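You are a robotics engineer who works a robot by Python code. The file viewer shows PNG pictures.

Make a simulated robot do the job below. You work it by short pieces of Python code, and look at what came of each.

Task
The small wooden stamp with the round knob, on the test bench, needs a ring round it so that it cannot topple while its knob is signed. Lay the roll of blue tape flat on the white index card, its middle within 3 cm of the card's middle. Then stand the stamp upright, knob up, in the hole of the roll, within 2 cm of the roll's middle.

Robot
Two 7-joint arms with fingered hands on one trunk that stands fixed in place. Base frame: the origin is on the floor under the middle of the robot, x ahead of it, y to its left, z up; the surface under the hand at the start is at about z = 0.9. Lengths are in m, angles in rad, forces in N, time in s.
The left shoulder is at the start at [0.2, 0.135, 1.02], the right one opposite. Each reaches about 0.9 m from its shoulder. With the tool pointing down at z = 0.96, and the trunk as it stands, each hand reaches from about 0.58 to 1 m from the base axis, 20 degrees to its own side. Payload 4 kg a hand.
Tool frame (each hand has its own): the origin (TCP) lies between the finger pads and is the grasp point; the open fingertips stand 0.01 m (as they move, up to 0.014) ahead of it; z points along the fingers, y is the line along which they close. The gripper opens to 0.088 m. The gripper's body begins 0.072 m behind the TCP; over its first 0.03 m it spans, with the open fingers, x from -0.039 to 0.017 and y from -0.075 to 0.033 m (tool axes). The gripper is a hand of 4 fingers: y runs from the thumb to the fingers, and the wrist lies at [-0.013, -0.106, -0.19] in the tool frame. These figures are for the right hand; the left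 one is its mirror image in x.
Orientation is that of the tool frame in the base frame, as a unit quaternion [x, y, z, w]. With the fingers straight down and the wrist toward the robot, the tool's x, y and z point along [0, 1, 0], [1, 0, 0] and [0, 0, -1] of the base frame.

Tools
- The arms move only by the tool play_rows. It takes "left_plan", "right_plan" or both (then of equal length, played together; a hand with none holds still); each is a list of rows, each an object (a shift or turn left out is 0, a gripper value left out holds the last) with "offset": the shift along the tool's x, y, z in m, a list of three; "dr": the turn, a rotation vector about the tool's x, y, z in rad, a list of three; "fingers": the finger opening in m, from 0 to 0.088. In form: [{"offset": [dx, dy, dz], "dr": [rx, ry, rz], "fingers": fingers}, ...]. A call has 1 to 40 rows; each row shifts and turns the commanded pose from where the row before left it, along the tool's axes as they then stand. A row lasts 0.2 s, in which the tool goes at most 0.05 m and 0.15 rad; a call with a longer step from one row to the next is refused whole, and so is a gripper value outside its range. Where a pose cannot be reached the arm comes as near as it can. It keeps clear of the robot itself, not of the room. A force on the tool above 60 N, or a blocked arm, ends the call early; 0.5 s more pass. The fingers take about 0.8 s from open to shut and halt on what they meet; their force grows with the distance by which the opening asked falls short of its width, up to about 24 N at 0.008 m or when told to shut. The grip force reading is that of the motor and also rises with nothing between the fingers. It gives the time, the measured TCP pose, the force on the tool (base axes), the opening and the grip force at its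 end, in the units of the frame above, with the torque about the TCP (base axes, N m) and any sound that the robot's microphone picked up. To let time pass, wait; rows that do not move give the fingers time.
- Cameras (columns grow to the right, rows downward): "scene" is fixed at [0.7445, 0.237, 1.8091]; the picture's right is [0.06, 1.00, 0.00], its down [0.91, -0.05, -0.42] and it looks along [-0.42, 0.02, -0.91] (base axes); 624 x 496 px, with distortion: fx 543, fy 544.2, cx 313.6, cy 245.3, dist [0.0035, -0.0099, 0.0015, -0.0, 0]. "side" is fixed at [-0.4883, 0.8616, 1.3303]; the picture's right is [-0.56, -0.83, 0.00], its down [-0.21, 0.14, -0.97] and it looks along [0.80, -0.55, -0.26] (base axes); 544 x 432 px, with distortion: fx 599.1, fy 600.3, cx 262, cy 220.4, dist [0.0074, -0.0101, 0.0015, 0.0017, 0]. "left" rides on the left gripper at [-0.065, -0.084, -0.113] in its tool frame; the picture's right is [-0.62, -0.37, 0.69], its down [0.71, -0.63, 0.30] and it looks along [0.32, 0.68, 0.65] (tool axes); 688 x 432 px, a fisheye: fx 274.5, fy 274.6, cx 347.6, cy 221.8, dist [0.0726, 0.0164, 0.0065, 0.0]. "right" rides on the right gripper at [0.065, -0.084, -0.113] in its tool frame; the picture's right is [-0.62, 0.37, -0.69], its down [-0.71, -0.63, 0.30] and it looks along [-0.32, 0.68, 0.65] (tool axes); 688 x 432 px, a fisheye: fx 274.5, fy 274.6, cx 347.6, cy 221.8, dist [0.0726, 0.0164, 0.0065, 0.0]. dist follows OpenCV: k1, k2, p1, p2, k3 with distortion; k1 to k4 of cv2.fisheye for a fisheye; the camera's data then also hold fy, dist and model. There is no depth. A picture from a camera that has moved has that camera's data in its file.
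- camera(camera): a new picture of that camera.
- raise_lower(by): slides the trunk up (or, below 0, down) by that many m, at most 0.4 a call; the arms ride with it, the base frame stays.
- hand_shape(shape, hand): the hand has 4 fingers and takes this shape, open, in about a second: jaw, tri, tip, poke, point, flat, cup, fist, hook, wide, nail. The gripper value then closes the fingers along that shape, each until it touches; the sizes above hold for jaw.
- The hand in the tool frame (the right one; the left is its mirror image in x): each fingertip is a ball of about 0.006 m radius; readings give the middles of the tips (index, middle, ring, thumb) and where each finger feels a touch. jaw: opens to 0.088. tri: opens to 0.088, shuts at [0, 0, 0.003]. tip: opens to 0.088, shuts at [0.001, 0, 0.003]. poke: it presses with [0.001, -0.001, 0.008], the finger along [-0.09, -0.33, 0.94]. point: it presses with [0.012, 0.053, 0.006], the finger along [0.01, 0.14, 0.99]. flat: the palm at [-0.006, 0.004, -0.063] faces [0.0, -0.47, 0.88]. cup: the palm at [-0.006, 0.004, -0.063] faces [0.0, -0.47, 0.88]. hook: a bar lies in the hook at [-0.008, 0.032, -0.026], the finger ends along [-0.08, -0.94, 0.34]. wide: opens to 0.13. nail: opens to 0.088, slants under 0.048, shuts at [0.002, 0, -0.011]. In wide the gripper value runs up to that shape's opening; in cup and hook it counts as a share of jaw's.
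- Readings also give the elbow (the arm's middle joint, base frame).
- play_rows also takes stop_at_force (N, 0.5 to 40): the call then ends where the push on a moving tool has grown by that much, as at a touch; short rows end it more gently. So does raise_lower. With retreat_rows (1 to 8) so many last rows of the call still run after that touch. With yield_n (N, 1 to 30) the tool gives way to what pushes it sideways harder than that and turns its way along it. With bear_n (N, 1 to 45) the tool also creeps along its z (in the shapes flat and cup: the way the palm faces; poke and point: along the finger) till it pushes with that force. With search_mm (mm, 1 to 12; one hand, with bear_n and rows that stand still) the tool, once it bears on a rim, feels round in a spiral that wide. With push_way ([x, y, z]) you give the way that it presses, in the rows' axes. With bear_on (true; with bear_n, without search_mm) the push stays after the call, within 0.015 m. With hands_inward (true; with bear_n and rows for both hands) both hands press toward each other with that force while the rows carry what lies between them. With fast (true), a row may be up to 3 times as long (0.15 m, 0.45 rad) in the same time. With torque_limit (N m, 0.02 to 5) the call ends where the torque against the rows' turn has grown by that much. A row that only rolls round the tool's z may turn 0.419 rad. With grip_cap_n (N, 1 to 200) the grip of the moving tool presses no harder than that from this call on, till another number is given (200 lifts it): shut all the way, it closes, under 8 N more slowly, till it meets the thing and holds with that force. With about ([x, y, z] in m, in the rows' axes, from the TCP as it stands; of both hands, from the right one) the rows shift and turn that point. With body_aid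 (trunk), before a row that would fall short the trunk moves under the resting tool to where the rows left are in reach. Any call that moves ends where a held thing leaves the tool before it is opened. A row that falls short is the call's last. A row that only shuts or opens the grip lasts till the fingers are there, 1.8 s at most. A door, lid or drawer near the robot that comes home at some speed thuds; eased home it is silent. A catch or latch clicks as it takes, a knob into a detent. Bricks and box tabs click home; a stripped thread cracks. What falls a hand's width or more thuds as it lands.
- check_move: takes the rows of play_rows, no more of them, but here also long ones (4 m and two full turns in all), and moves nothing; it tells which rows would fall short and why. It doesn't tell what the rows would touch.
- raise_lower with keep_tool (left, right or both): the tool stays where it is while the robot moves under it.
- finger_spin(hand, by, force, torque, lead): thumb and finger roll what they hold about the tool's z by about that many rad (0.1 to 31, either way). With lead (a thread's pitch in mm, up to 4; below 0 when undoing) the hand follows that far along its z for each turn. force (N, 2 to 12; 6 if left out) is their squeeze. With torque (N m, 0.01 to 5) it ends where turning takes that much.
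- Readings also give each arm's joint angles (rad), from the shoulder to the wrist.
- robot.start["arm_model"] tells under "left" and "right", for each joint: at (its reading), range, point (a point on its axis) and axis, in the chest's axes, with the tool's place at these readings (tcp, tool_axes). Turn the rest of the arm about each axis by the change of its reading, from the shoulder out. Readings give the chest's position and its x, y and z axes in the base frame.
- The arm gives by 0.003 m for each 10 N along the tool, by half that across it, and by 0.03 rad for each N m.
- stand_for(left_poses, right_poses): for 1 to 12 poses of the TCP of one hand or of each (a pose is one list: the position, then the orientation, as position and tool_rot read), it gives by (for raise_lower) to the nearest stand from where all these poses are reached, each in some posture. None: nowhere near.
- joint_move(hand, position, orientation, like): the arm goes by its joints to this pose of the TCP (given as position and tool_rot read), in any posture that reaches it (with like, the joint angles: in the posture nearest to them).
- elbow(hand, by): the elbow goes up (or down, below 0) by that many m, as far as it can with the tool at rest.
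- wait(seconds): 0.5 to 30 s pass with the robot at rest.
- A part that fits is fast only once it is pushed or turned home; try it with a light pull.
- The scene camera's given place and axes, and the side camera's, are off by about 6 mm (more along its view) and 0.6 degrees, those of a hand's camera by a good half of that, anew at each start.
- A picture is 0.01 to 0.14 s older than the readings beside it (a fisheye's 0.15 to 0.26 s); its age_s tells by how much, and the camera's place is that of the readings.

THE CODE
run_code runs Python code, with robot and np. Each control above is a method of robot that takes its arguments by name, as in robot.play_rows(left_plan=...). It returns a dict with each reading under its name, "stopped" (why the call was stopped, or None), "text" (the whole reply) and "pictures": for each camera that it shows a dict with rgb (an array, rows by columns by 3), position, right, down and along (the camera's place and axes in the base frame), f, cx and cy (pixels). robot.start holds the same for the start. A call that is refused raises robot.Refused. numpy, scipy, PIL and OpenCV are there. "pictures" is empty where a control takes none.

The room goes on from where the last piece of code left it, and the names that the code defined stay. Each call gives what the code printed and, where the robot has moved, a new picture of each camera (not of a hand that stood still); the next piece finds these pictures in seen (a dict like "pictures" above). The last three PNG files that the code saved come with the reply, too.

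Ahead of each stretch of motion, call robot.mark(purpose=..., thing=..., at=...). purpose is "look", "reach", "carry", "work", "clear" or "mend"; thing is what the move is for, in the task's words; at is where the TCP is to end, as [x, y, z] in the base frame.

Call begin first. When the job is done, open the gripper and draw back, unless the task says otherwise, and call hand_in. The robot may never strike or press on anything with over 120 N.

Request:
begin()

```text
The code runs in /workdir/runs/start0.
time: 0.0
left_position: [0.327, 0.5128, 1.1529]
left_tool_rot: [0.707, 0.707, -0.001, -0.001]
left_ft_force: [0.9, -0.4, -0.6]
left_wrist_torque: [0.01, 0.0, 0.01]
left_width: 0.0878
left_gripper_force: 0.0
left_shape: jaw
left_fingertips: [[-0.0048, 0.0502, 0.0019], [0.0092, 0.05, 0.0031], [0.023, 0.0498, 0.0001], [0.0001, -0.0493, 0.0004]]
left_joint angles: [1.414, 0.094, -0.117, 1.689, 0.67, 1.377, -1.67]
left_elbow: [0.2071, 0.2073, 1.374]
right_position: [0.6222, 0.0317, 1.1333]
right_tool_rot: [0.708, 0.707, 0.0, 0.0]
right_ft_force: [-0.4, 0.4, -0.5]
right_wrist_torque: [-0.02, 0.0, 0.02]
right_width: 0.0876
right_gripper_force: 0.0
right_shape: jaw
right_fingertips: [[0.0051, 0.0484, 0.0019], [-0.0086, 0.0497, 0.0035], [-0.0233, 0.0502, 0.0001], [-0.0005, -0.0508, 0.0013]]
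right_joint angles: [-0.735, -0.01, -0.279, 1.873, -0.414, 0.726, 0.688]
right_elbow: [0.2302, -0.1202, 1.3818]
trunk travel left (down, up): [-0.475, 0.295]
chest position: [0.2009, 0.0007, 1.0203]
chest axes: [[1.0, 0.0, -0.001], [0.0, 1.0, -0.0004], [0.001, 0.0004, 1.0]]
at 0 s; pictures: scene, right, left, side
```

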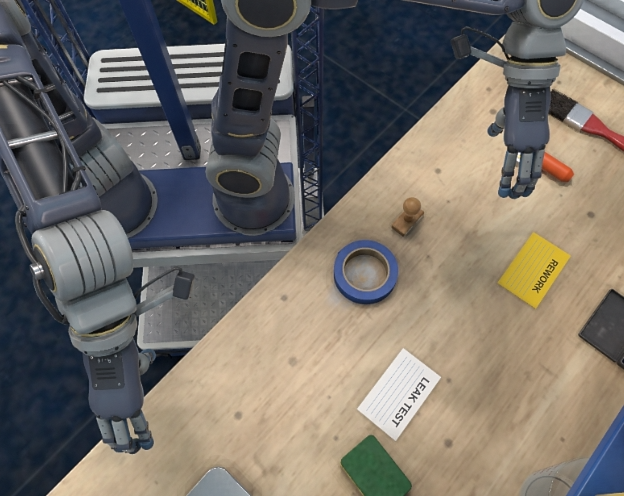

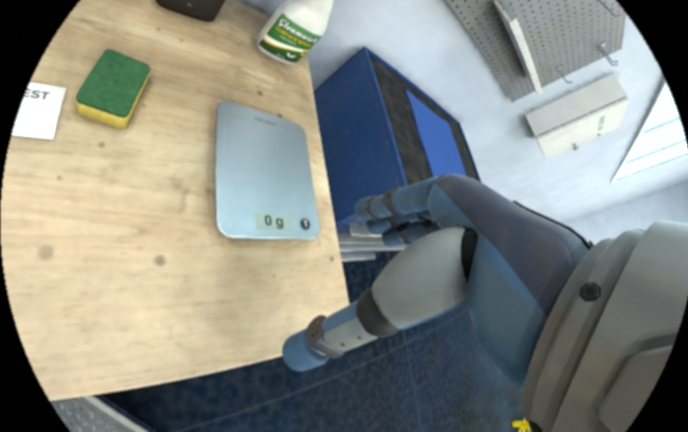

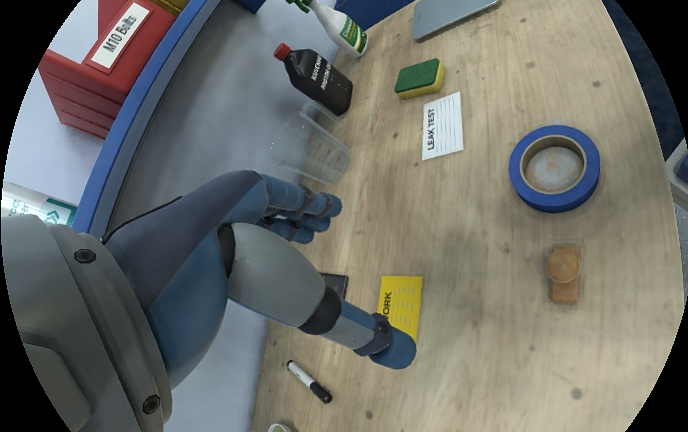

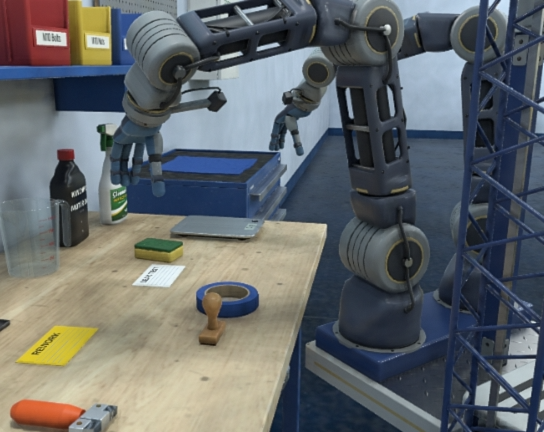

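```python
import numpy as np, cv2
from PIL import Image
S=robot.start
print(S.keys())
for k,p in S['pictures'].items():
    print(k,{a:b for a,b in p.items() if a!='rgb'})
print(S['arm_model'])
def crop(p,box,s,name):
    im=Image.fromarray(p['rgb']).crop(box); im=im.resize((im.width*s,im.height*s),Image.BICUBIC); im.save(name)
P=S['pictures']
crop(P['scene'],(320,180,460,320),7,'a.png')
crop(P['side'],(120,230,280,360),6,'b.png')
crop(P['left'],(490,110,630,320),5,'c.png')
```

```text
dict_keys(['stopped', 'text', 'time', 'left_position', 'left_tool_rot', 'left_ft_force', 'left_wrist_torque', 'left_width', 'left_gripper_force', 'left_shape', 'left_fingertips', 'left_joint angles', 'left_elbow', 'right_position', 'right_tool_rot', 'right_ft_force', 'right_wrist_torque', 'right_width', 'right_gripper_force', 'right_shape', 'right_fingertips', 'right_joint angles', 'right_elbow', 'trunk travel left (down, up)', 'chest position', 'chest axes', 'pictures', 'arm_model'])
scene {'position': array([0.7445, 0.237 , 1.8091]), 'right': array([0.0592, 0.9982, 0.    ]), 'down': array([ 0.9064, -0.0538, -0.419 ]), 'along': array([-0.4183,  0.0248, -0.908 ]), 'f': 543.0, 'cx': 313.6, 'cy': 245.3, 'fy': 544.2, 'dist': array([ 0.0035, -0.0099,  0.0015, -0.    ,  0.    ]), 'model': 'radial', 'age_s': 0.099}
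right {'position': array([0.5387, 0.0975, 1.2455]), 'right': array([ 0.3696, -0.6191,  0.6929]), 'down': array([-0.6311, -0.7145, -0.3017]), 'along': array([ 0.6819, -0.3258, -0.6548]), 'f': 274.5, 'cx': 347.6, 'cy': 221.8, 'fy': 274.6, 'dist': array([0.0726, 0.0164, 0.0065, 0.    ]), 'model': 'fisheye', 'age_s': 0.216}
left {'position': array([0.2427, 0.448 , 1.2657]), 'right': array([-0.3696, -0.6202, -0.692 ]), 'down': array([-0.6299,  0.7147, -0.304 ]), 'along': array([ 0.6831,  0.3236, -0.6548]), 'f': 274.5, 'cx': 347.6, 'cy': 221.8, 'fy': 274.6, 'dist': array([0.0726, 0.0164, 0.0065, 0.    ]), 'model': 'fisheye', 'age_s': 0.17}
side {'position': array([-0.4883,  0.8616,  1.3303]), 'right': array([-0.5647, -0.8253,  0.    ]), 'down': array([-0.2105,  0.1441, -0.9669]), 'along': array([ 0.798 , -0.546 , -0.2551]), 'f': 599.1, 'cx': 262.0, 'cy': 220.4, 'fy': 600.3, 'dist': array([ 0.0074, -0.0101,  0.0015,  0.0017,  0.    ]), 'model': 'radial', 'age_s': 0.07}
{'left': {'at': [1.41337, 0.09512, -0.11676, 1.68965, 0.6709, 1.37776, -1.66993], 'range': [[-2.16421, 2.16421], [-1.46608, 2.05949], [-2.56563, 2.56563], [0.03491, 2.56563], [-2.86234, 2.86234], [-2.00713, 2.00713], [-3.00197, 3.00197]], 'point': [[-0.0009, 0.1347, -0.1495], [-0.001, 0.1346, 0.0005], [0.0005, 0.1447, 0.1082], [0.0054, 0.2051, 0.3558], [0.01, 0.3128, 0.3704], [0.0183, 0.5251, 0.3245], [0.0605, 0.5251, 0.2687]], 'axis': [[-0.001, -0.0004, 1.0], [-0.9876, 0.1567, -0.001], [-0.0139, -0.0934, -0.9955], [-0.9991, 0.0411, 0.0101], [-0.0381, -0.9767, 0.2112], [-0.7941, -0.0987, -0.5997], [-0.6026, -0.0003, 0.798]], 'slides': [False, False, False, False, False, False, False], 'tcp': [0.1244, 0.5125, 0.1348], 'tool_axes': [[0.0, 1.0, 0.0004], [1.0, 0.0, 0.001], [0.001, 0.0004, -1.0]]}, 'right': {'at': [-0.73409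, -0.00977, -0.2796, 1.87291, -0.41277, 0.72606, 0.68696], 'range': [[-2.16421, 2.16421], [-1.46608, 2.05949], [-2.56563, 2.56563], [0.03491, 2.56563], [-2.86234, 2.86234], [-2.00713, 2.00713], [-3.00197, 3.00197]], 'point': [[-0.0009, -0.1353, -0.1496], [-0.001, -0.1354, 0.0004], [-0.0019, -0.1361, 0.1085], [0.0292, -0.1216, 0.3612], [0.1268, -0.0739, 0.3673], [0.3137, 0.0176, 0.3048], [0.3559, 0.0176, 0.2489]], 'axis': [[0.001, 0.0004, -1.0], [-0.6699, 0.7424, -0.0004], [-0.0083, -0.007, 0.9999], [-0.4391, 0.8984, 0.0026], [0.8602, 0.4212, -0.2874], [-0.5062, 0.7732, -0.3819], [0.6025, 0.0003, -0.7981]], 'slides': [False, False, False, False, False, False, False], 'tcp': [0.4198, 0.0303, 0.1151], 'tool_axes': [[-0.0001, 1.0, 0.0003], [1.0, 0.0001, 0.0009], [0.0009, 0.0003, -1.0]]}}
at 0 s; pictures: a.png, b.png, c.png
```

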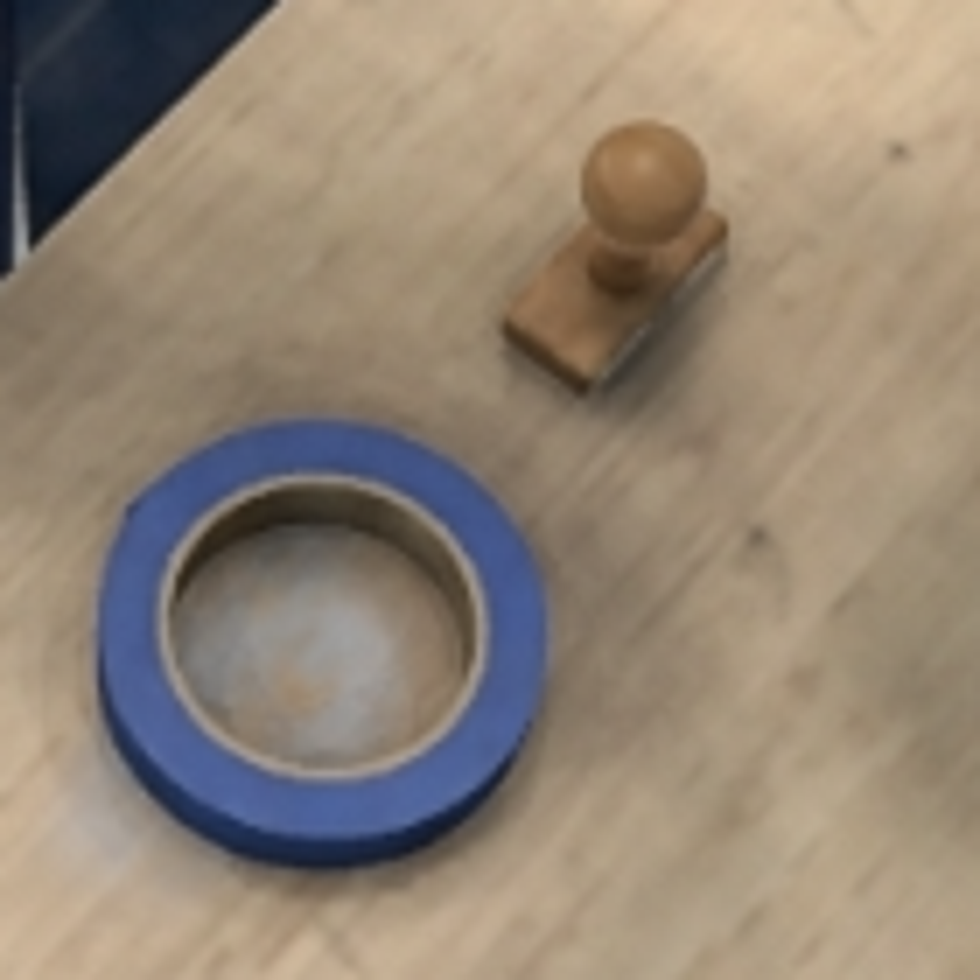

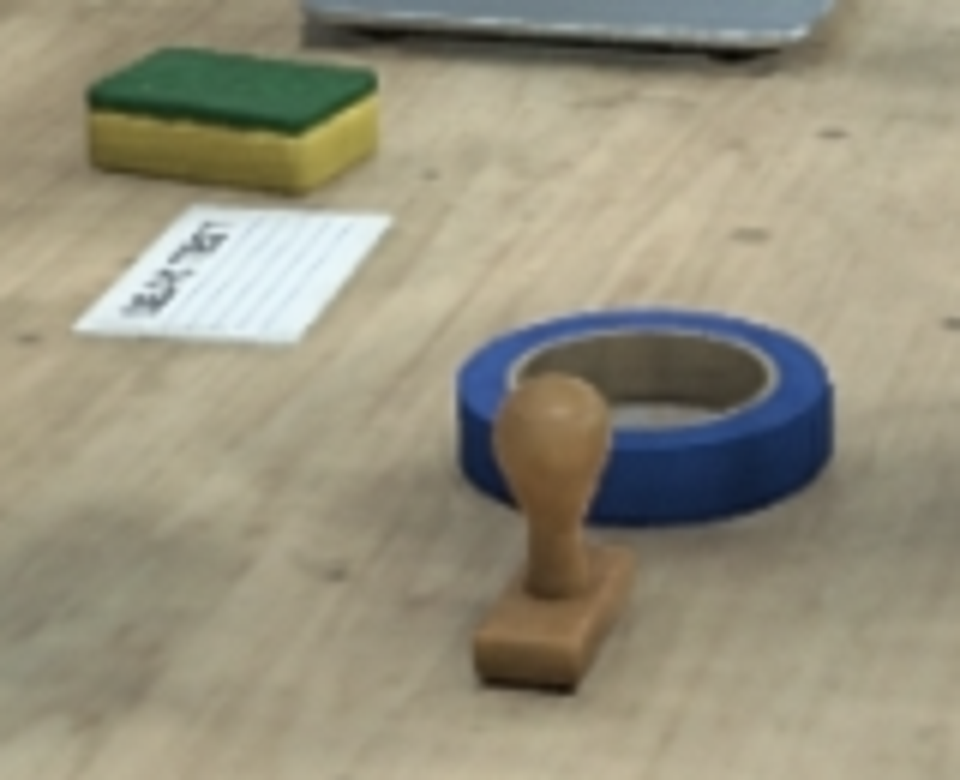

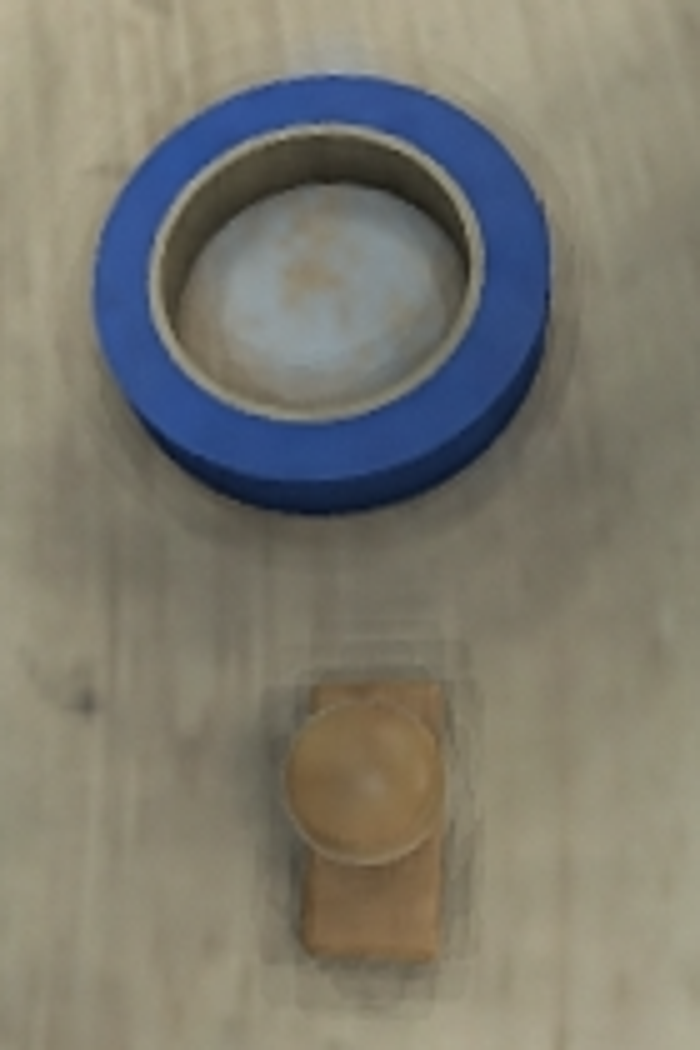

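```python
from scipy.spatial.transform import Rotation as R
from scipy.optimize import least_squares
def camR(p): return np.array([p['right'],p['down'],p['along']])
def Kof(p): return np.array([[p['f'],0,p['cx']],[0,p.get('fy',p['f']),p['cy']],[0,0,1.]])
def ray(p,uv):
    uv=np.array(uv,float).reshape(-1,1,2)
    if p['model']=='fisheye': n=cv2.fisheye.undistortPoints(uv,Kof(p),np.array(p['dist'],float))
    else: n=cv2.undistortPoints(uv,Kof(p),np.array(p['dist'],float))
    n=n.reshape(-1,2); d=np.c_[n,np.ones(len(n))]@camR(p)
    return d/np.linalg.norm(d,axis=1)[:,None]
def proj(p,X):
    X=np.array(X,float).reshape(-1,3); c=(X-p['position'])@camR(p).T
    if p['model']=='fisheye':
        r=np.hypot(c[:,0],c[:,1]); th=np.arctan2(r,c[:,2]); k=p['dist']
        td=th*(1+k[0]*th**2+k[1]*th**4+k[2]*th**6+k[3]*th**8)
        s=td/np.maximum(r,1e-9)
        return np.c_[p['cx']+p['f']*c[:,0]*s,p['cy']+p['fy']*c[:,1]*s]
    u,_=cv2.projectPoints(c,np.zeros(3),np.zeros(3),Kof(p),np.array(p['dist'],float)); return u.reshape(-1,2)
def onz(p,uv,z):
    d=ray(p,uv); t=(z-p['position'][2])/d[:,2]; return p['position']+d*t[:,None]
def tri(obs):
    A=np.zeros((3,3));b=np.zeros(3)
    for p,uv in obs:
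        d=ray(p,uv)[0];M=np.eye(3)-np.outer(d,d);A+=M;b+=M@p['position']
    X=np.linalg.solve(A,b)
    return X,[np.round(proj(p,X)[0]-uv,1) for p,uv in obs]
crop(P['scene'],(345,335,455,450),8,'a.png')
crop(P['left'],(405,80,480,170),10,'b.png')
crop(P['right'],(0,70,100,150),8,'c.png')
```

```text
at 0 s; pictures: a.png, b.png, c.png
```

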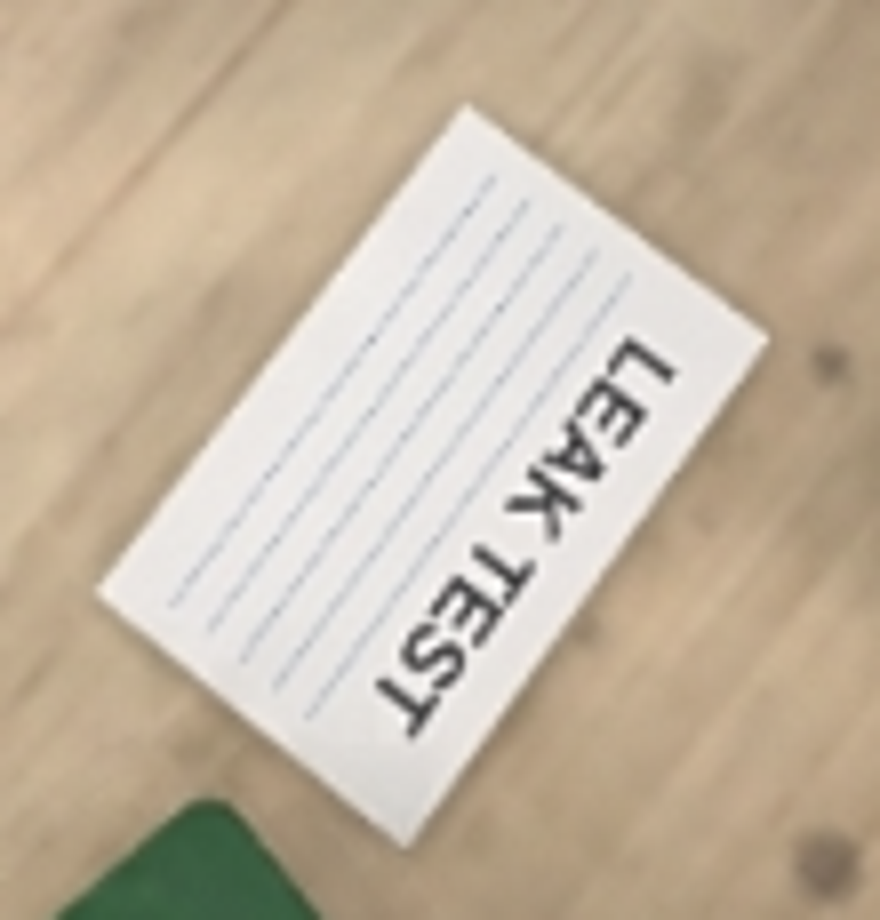

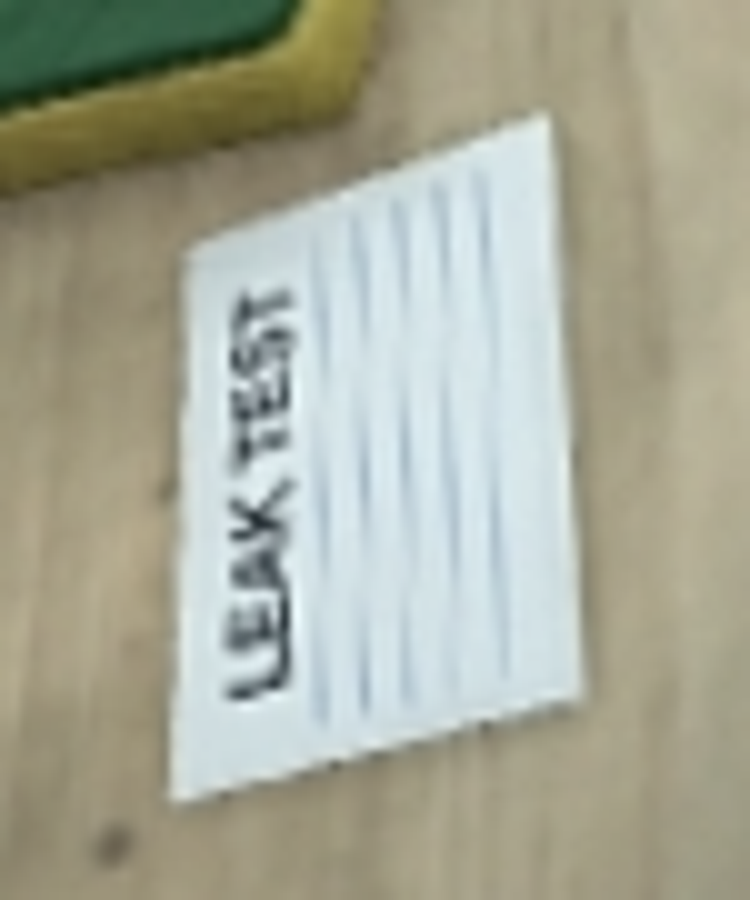

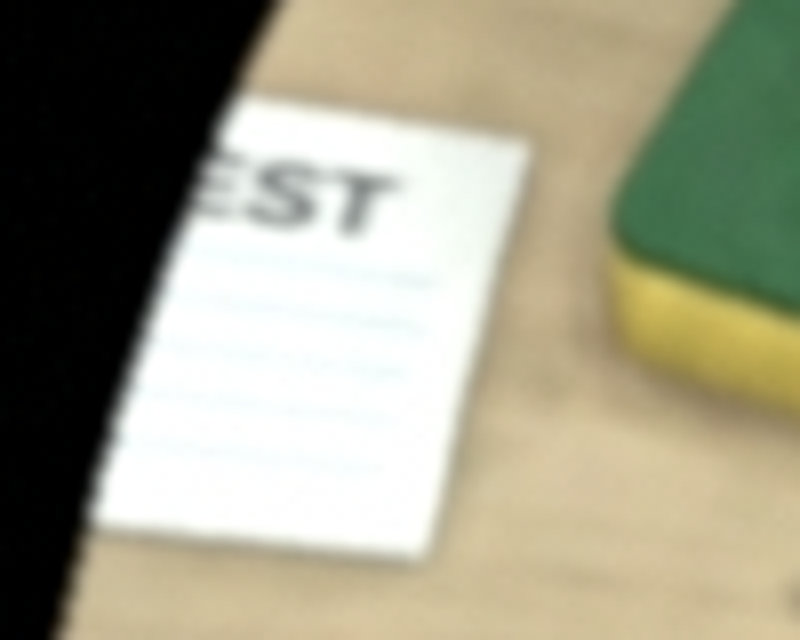

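```python
def uc(o,s,uv): return np.array(o)+np.array(uv)/s-0.5
sc=lambda uv:uc((345,335),8,uv); lf=lambda uv:uc((405,80),10,uv); rg=lambda uv:uc((0,70),8,uv); sd=lambda uv:uc((120,230),6,uv)
cobs={'TL':dict(scene=sc((771,339)),left=lf((170,803)),side=sd((73,330))),
'TR':dict(scene=sc((405,851)),left=lf((186,250)),side=sd((197,205)),right=rg((533,143))),
'BL':dict(scene=sc((467,101)),left=lf((586,697)),side=sd((298,343))),
'BR':dict(scene=sc((95,592)),left=lf((549,112)),side=sd((394,215)),right=rg((428,560)))}
C={}
for k,o in cobs.items():
    X,e=tri([(P[c],uv) for c,uv in o.items()]);C[k]=X;print(k,X.round(4),e)
    for c,uv in o.items(): print('   ',c,onz(P[c],uv,0.9).round(4))
print(np.mean(list(C.values()),0),np.linalg.norm(C['TL']-C['TR']),np.linalg.norm(C['TL']-C['BL']))
s2=lambda uv:uc((320,180),7,uv); l2=lambda uv:uc((490,110),5,uv)
kobs=dict(scene=s2((644,183)),left=l2((365,783)),side=sd((552,430)))
print('knob',tri([(P[c],uv) for c,uv in kobs.items()]))
robs=dict(scene=s2((323,626)),left=l2((317,272)),side=sd((645,378)))
print('roll top',tri([(P[c],uv) for c,uv in robs.items()]))
kn=dict(scene=s2((757,537)),left=l2((85,701)),side=sd((336,574)))
print('knot',tri([(P[c],uv) for c,uv in kn.items()]))
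```

```text
TL [0.5776 0.4475 0.9078] [array([-5.5, -0.4]), array([-2.5,  3. ]), array([-1.2, -1. ])]
    scene [[0.5772 0.4582 0.9   ]]
    left [[0.5853 0.4406 0.9   ]]
    side [[0.5908 0.44   0.9   ]]
TR [0.6725 0.3597 0.9055] [array([-6.2,  0.4]), array([-1.1,  2.2]), array([-0.7, -0.1]), array([-1.9, -3.2])]
    scene [[0.6721 0.3703 0.9   ]]
    left [[0.681  0.3533 0.9   ]]
    side [[0.686  0.3522 0.9   ]]
    right [[0.674  0.3583 0.9   ]]
BL [0.5244 0.3915 0.9082] [array([-5.3, -0.7]), array([-2.8,  3.6]), array([-1.1, -1.1])]
    scene [[0.524  0.4017 0.9   ]]
    left [[0.5315 0.3828 0.9   ]]
    side [[0.5373 0.3833 0.9   ]]
BR [0.6205 0.3038 0.9056] [array([-5.8,  0.6]), array([-1.6,  2.8]), array([ 0.3, -0.1]), array([-2.8, -3.9])]
    scene [[0.6194 0.3137 0.9   ]]
    left [[0.628  0.2952 0.9   ]]
    side [[0.6349 0.2974 0.9   ]]
    right [[0.6216 0.3011 0.9   ]]
[0.59875573 0.37563214 0.90678272] 0.1292357088405728 0.07722774097074227
knob (array([0.28944429, 0.42890064, 0.96672814]), [array([-4.8,  0.1]), array([-4.6,  5.6]), array([-1.3, -1.4])])
roll top (array([0.38762268, 0.34144986, 0.92945277]), [array([-4.5, -1. ]), array([-3.7,  4.3]), array([-1.1, -1.1])])
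knot (array([0.36230189, 0.45817043, 0.90561597]), [array([-4.9,  0.3]), array([-3.5,  4.5]), array([-1.1, -1.3])])
at 0 s; pictures: none, as the robot has not moved
```

```python
from PIL import ImageDraw
def tips(S,h):
    return np.array(S[h+'_position'])+R.from_quat(S[h+'_tool_rot']).apply(np.array(S[h+'_fingertips']))
def ov(p,box,s,pts,name=None,col='red'):
    im=Image.fromarray(p['rgb']).crop(box); im=im.resize((im.width*s,im.height*s),Image.BICUBIC)
    d=ImageDraw.Draw(im)
    if len(pts):
      for u in proj(p,pts):
        x,y=(u+0.5-np.array(box[:2]))*s
        d.ellipse([x-2,y-2,x+2,y+2],fill=col)
    if name: im.save(name)
    return im
def cat(ims,name):
    W=sum(i.width for i in ims);H=max(i.height for i in ims);o=Image.new('RGB',(W,H));x=0
    for i in ims:o.paste(i,(x,0));x+=i.width
    o.save(name)
tl,tr=tips(S,'left'),tips(S,'right')
cat([ov(P['scene'],(475,110,555,210),8,tl),ov(P['scene'],(85,380,165,480),8,tr)],'a.png')
cat([ov(P['side'],(100,120,180,210),8,tl),ov(P['side'],(250,90,330,180),8,tr)],'b.png')
ov(P['left'],(250,170,440,390),5,tl,'c.png')
```

```text
at 0 s; pictures: a.png, b.png, c.png
```

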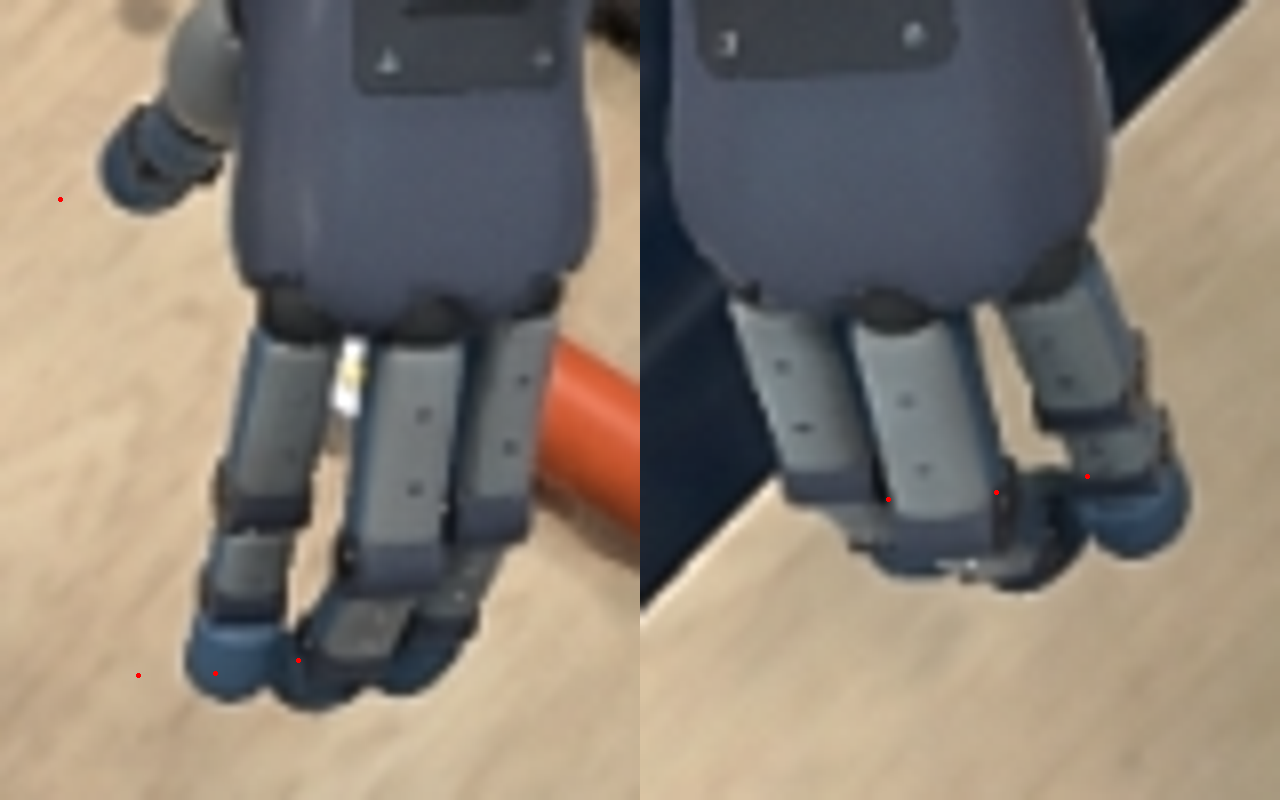

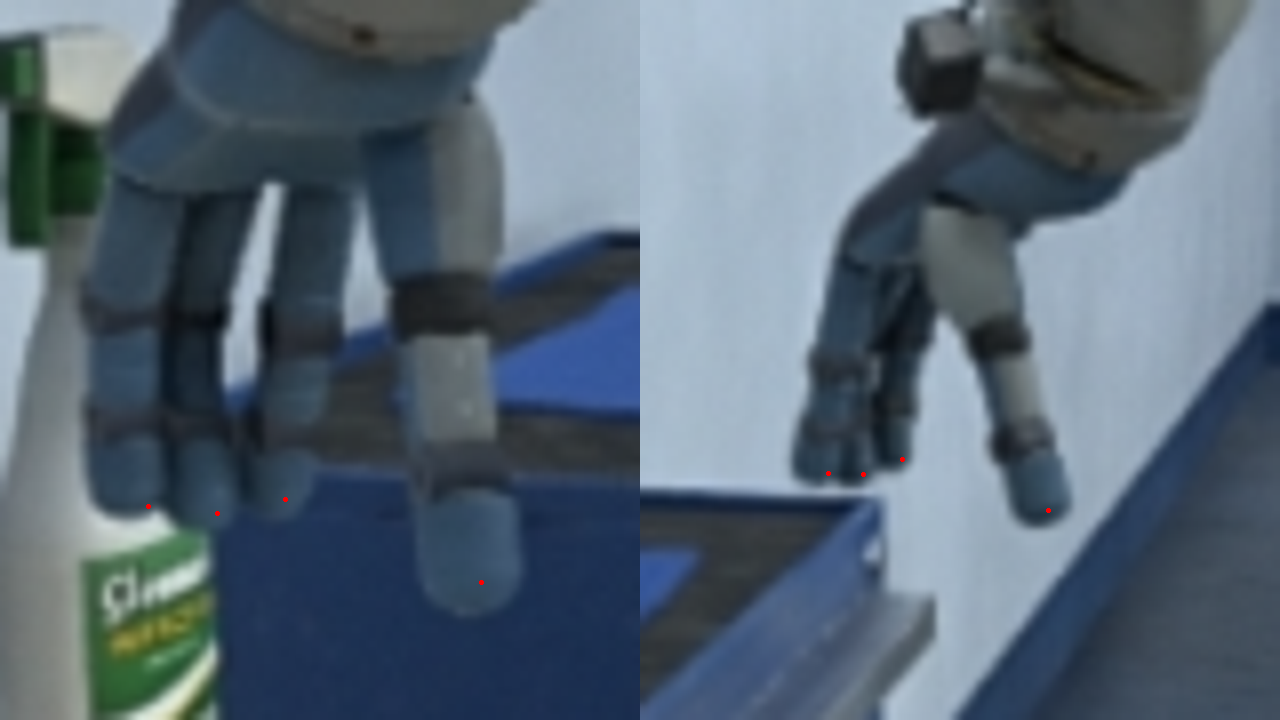

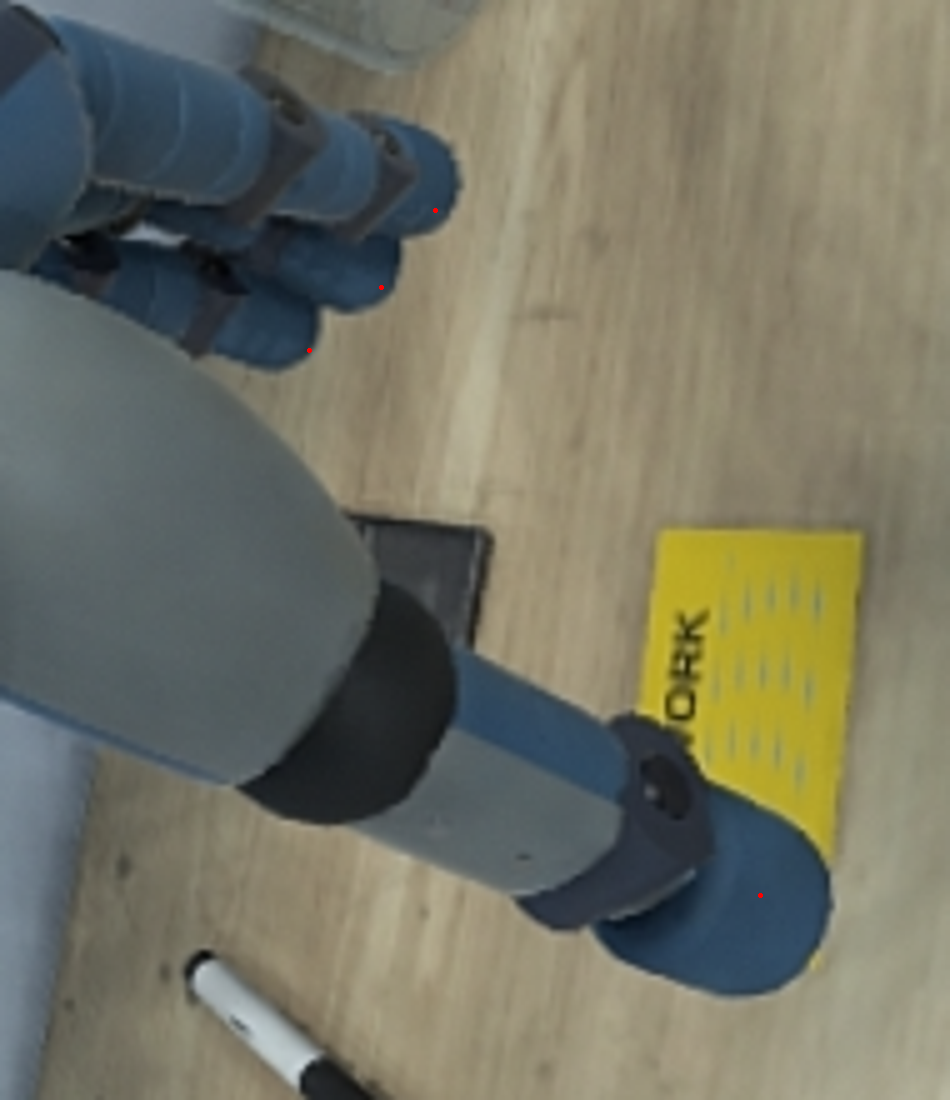

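```python
crop(P['scene'],(420,150,620,350),5,'a.png')
crop(P['side'],(0,290,200,432),6,'b.png')
cat([ov(P['right'],(270,170,420,380),5,tr)],'c.png')
```

```text
at 0 s; pictures: a.png, b.png, c.png
```

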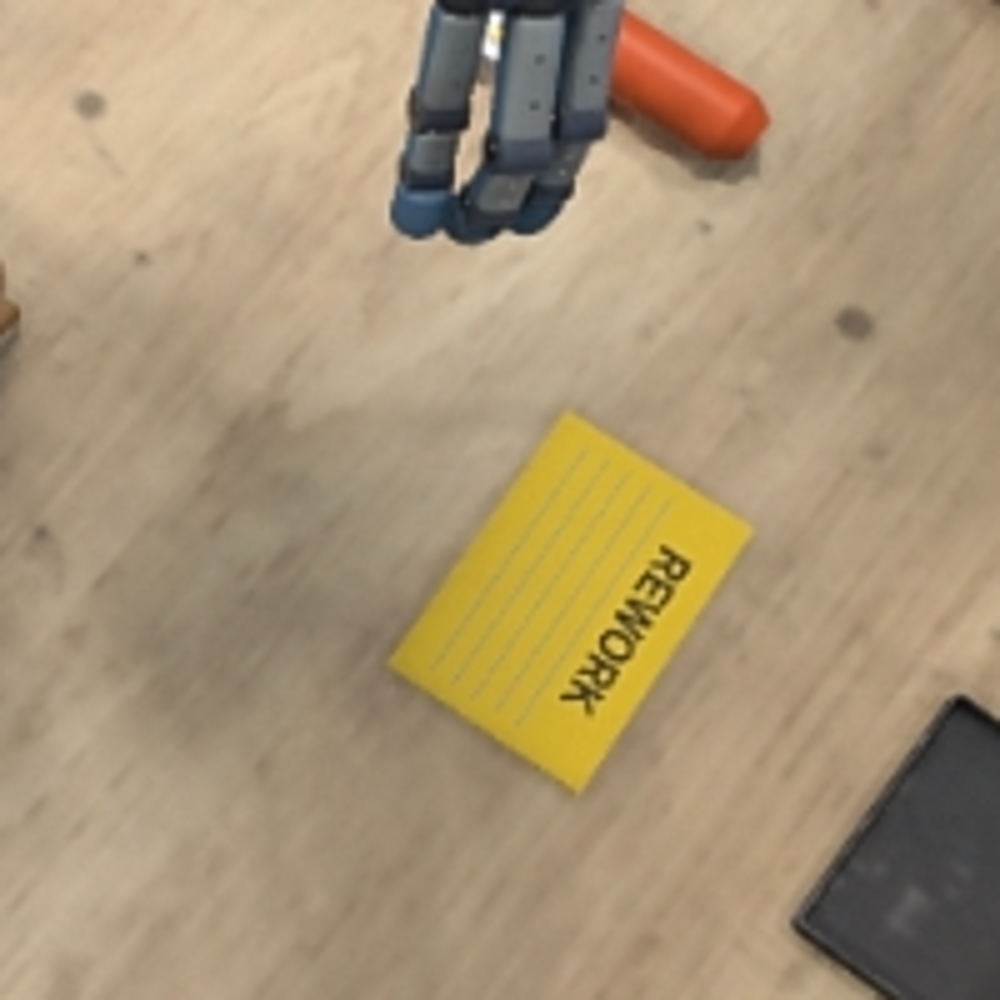

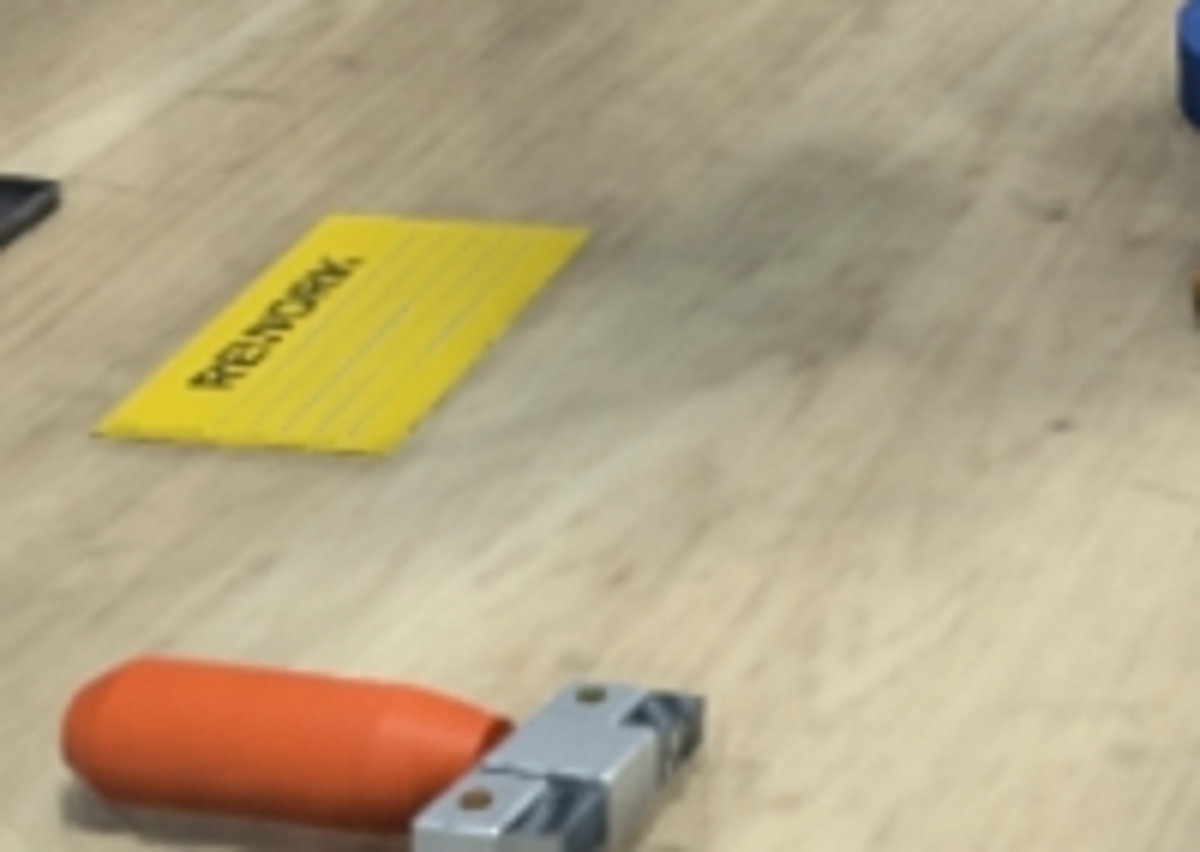

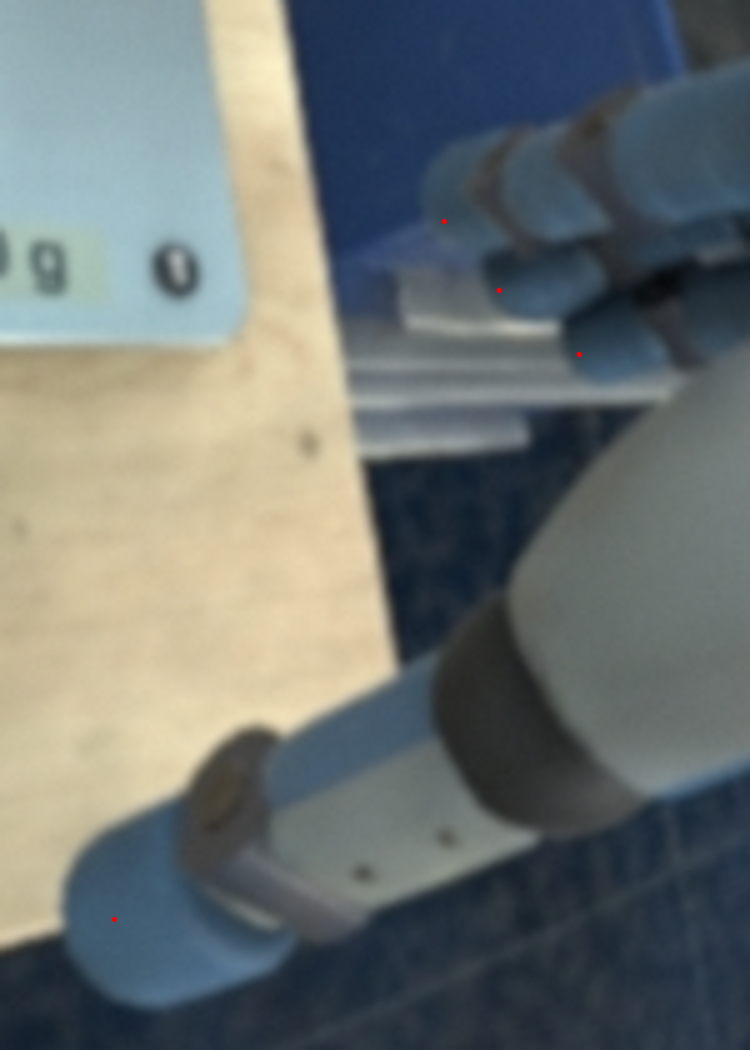

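```python
crop(P['scene'],(150,300,400,496),5,'a.png')
crop(P['right'],(0,120,250,330),5,'b.png')
crop(P['left'],(480,0,688,160),6,'c.png')
```

```text
at 0 s; pictures: a.png, b.png, c.png
```

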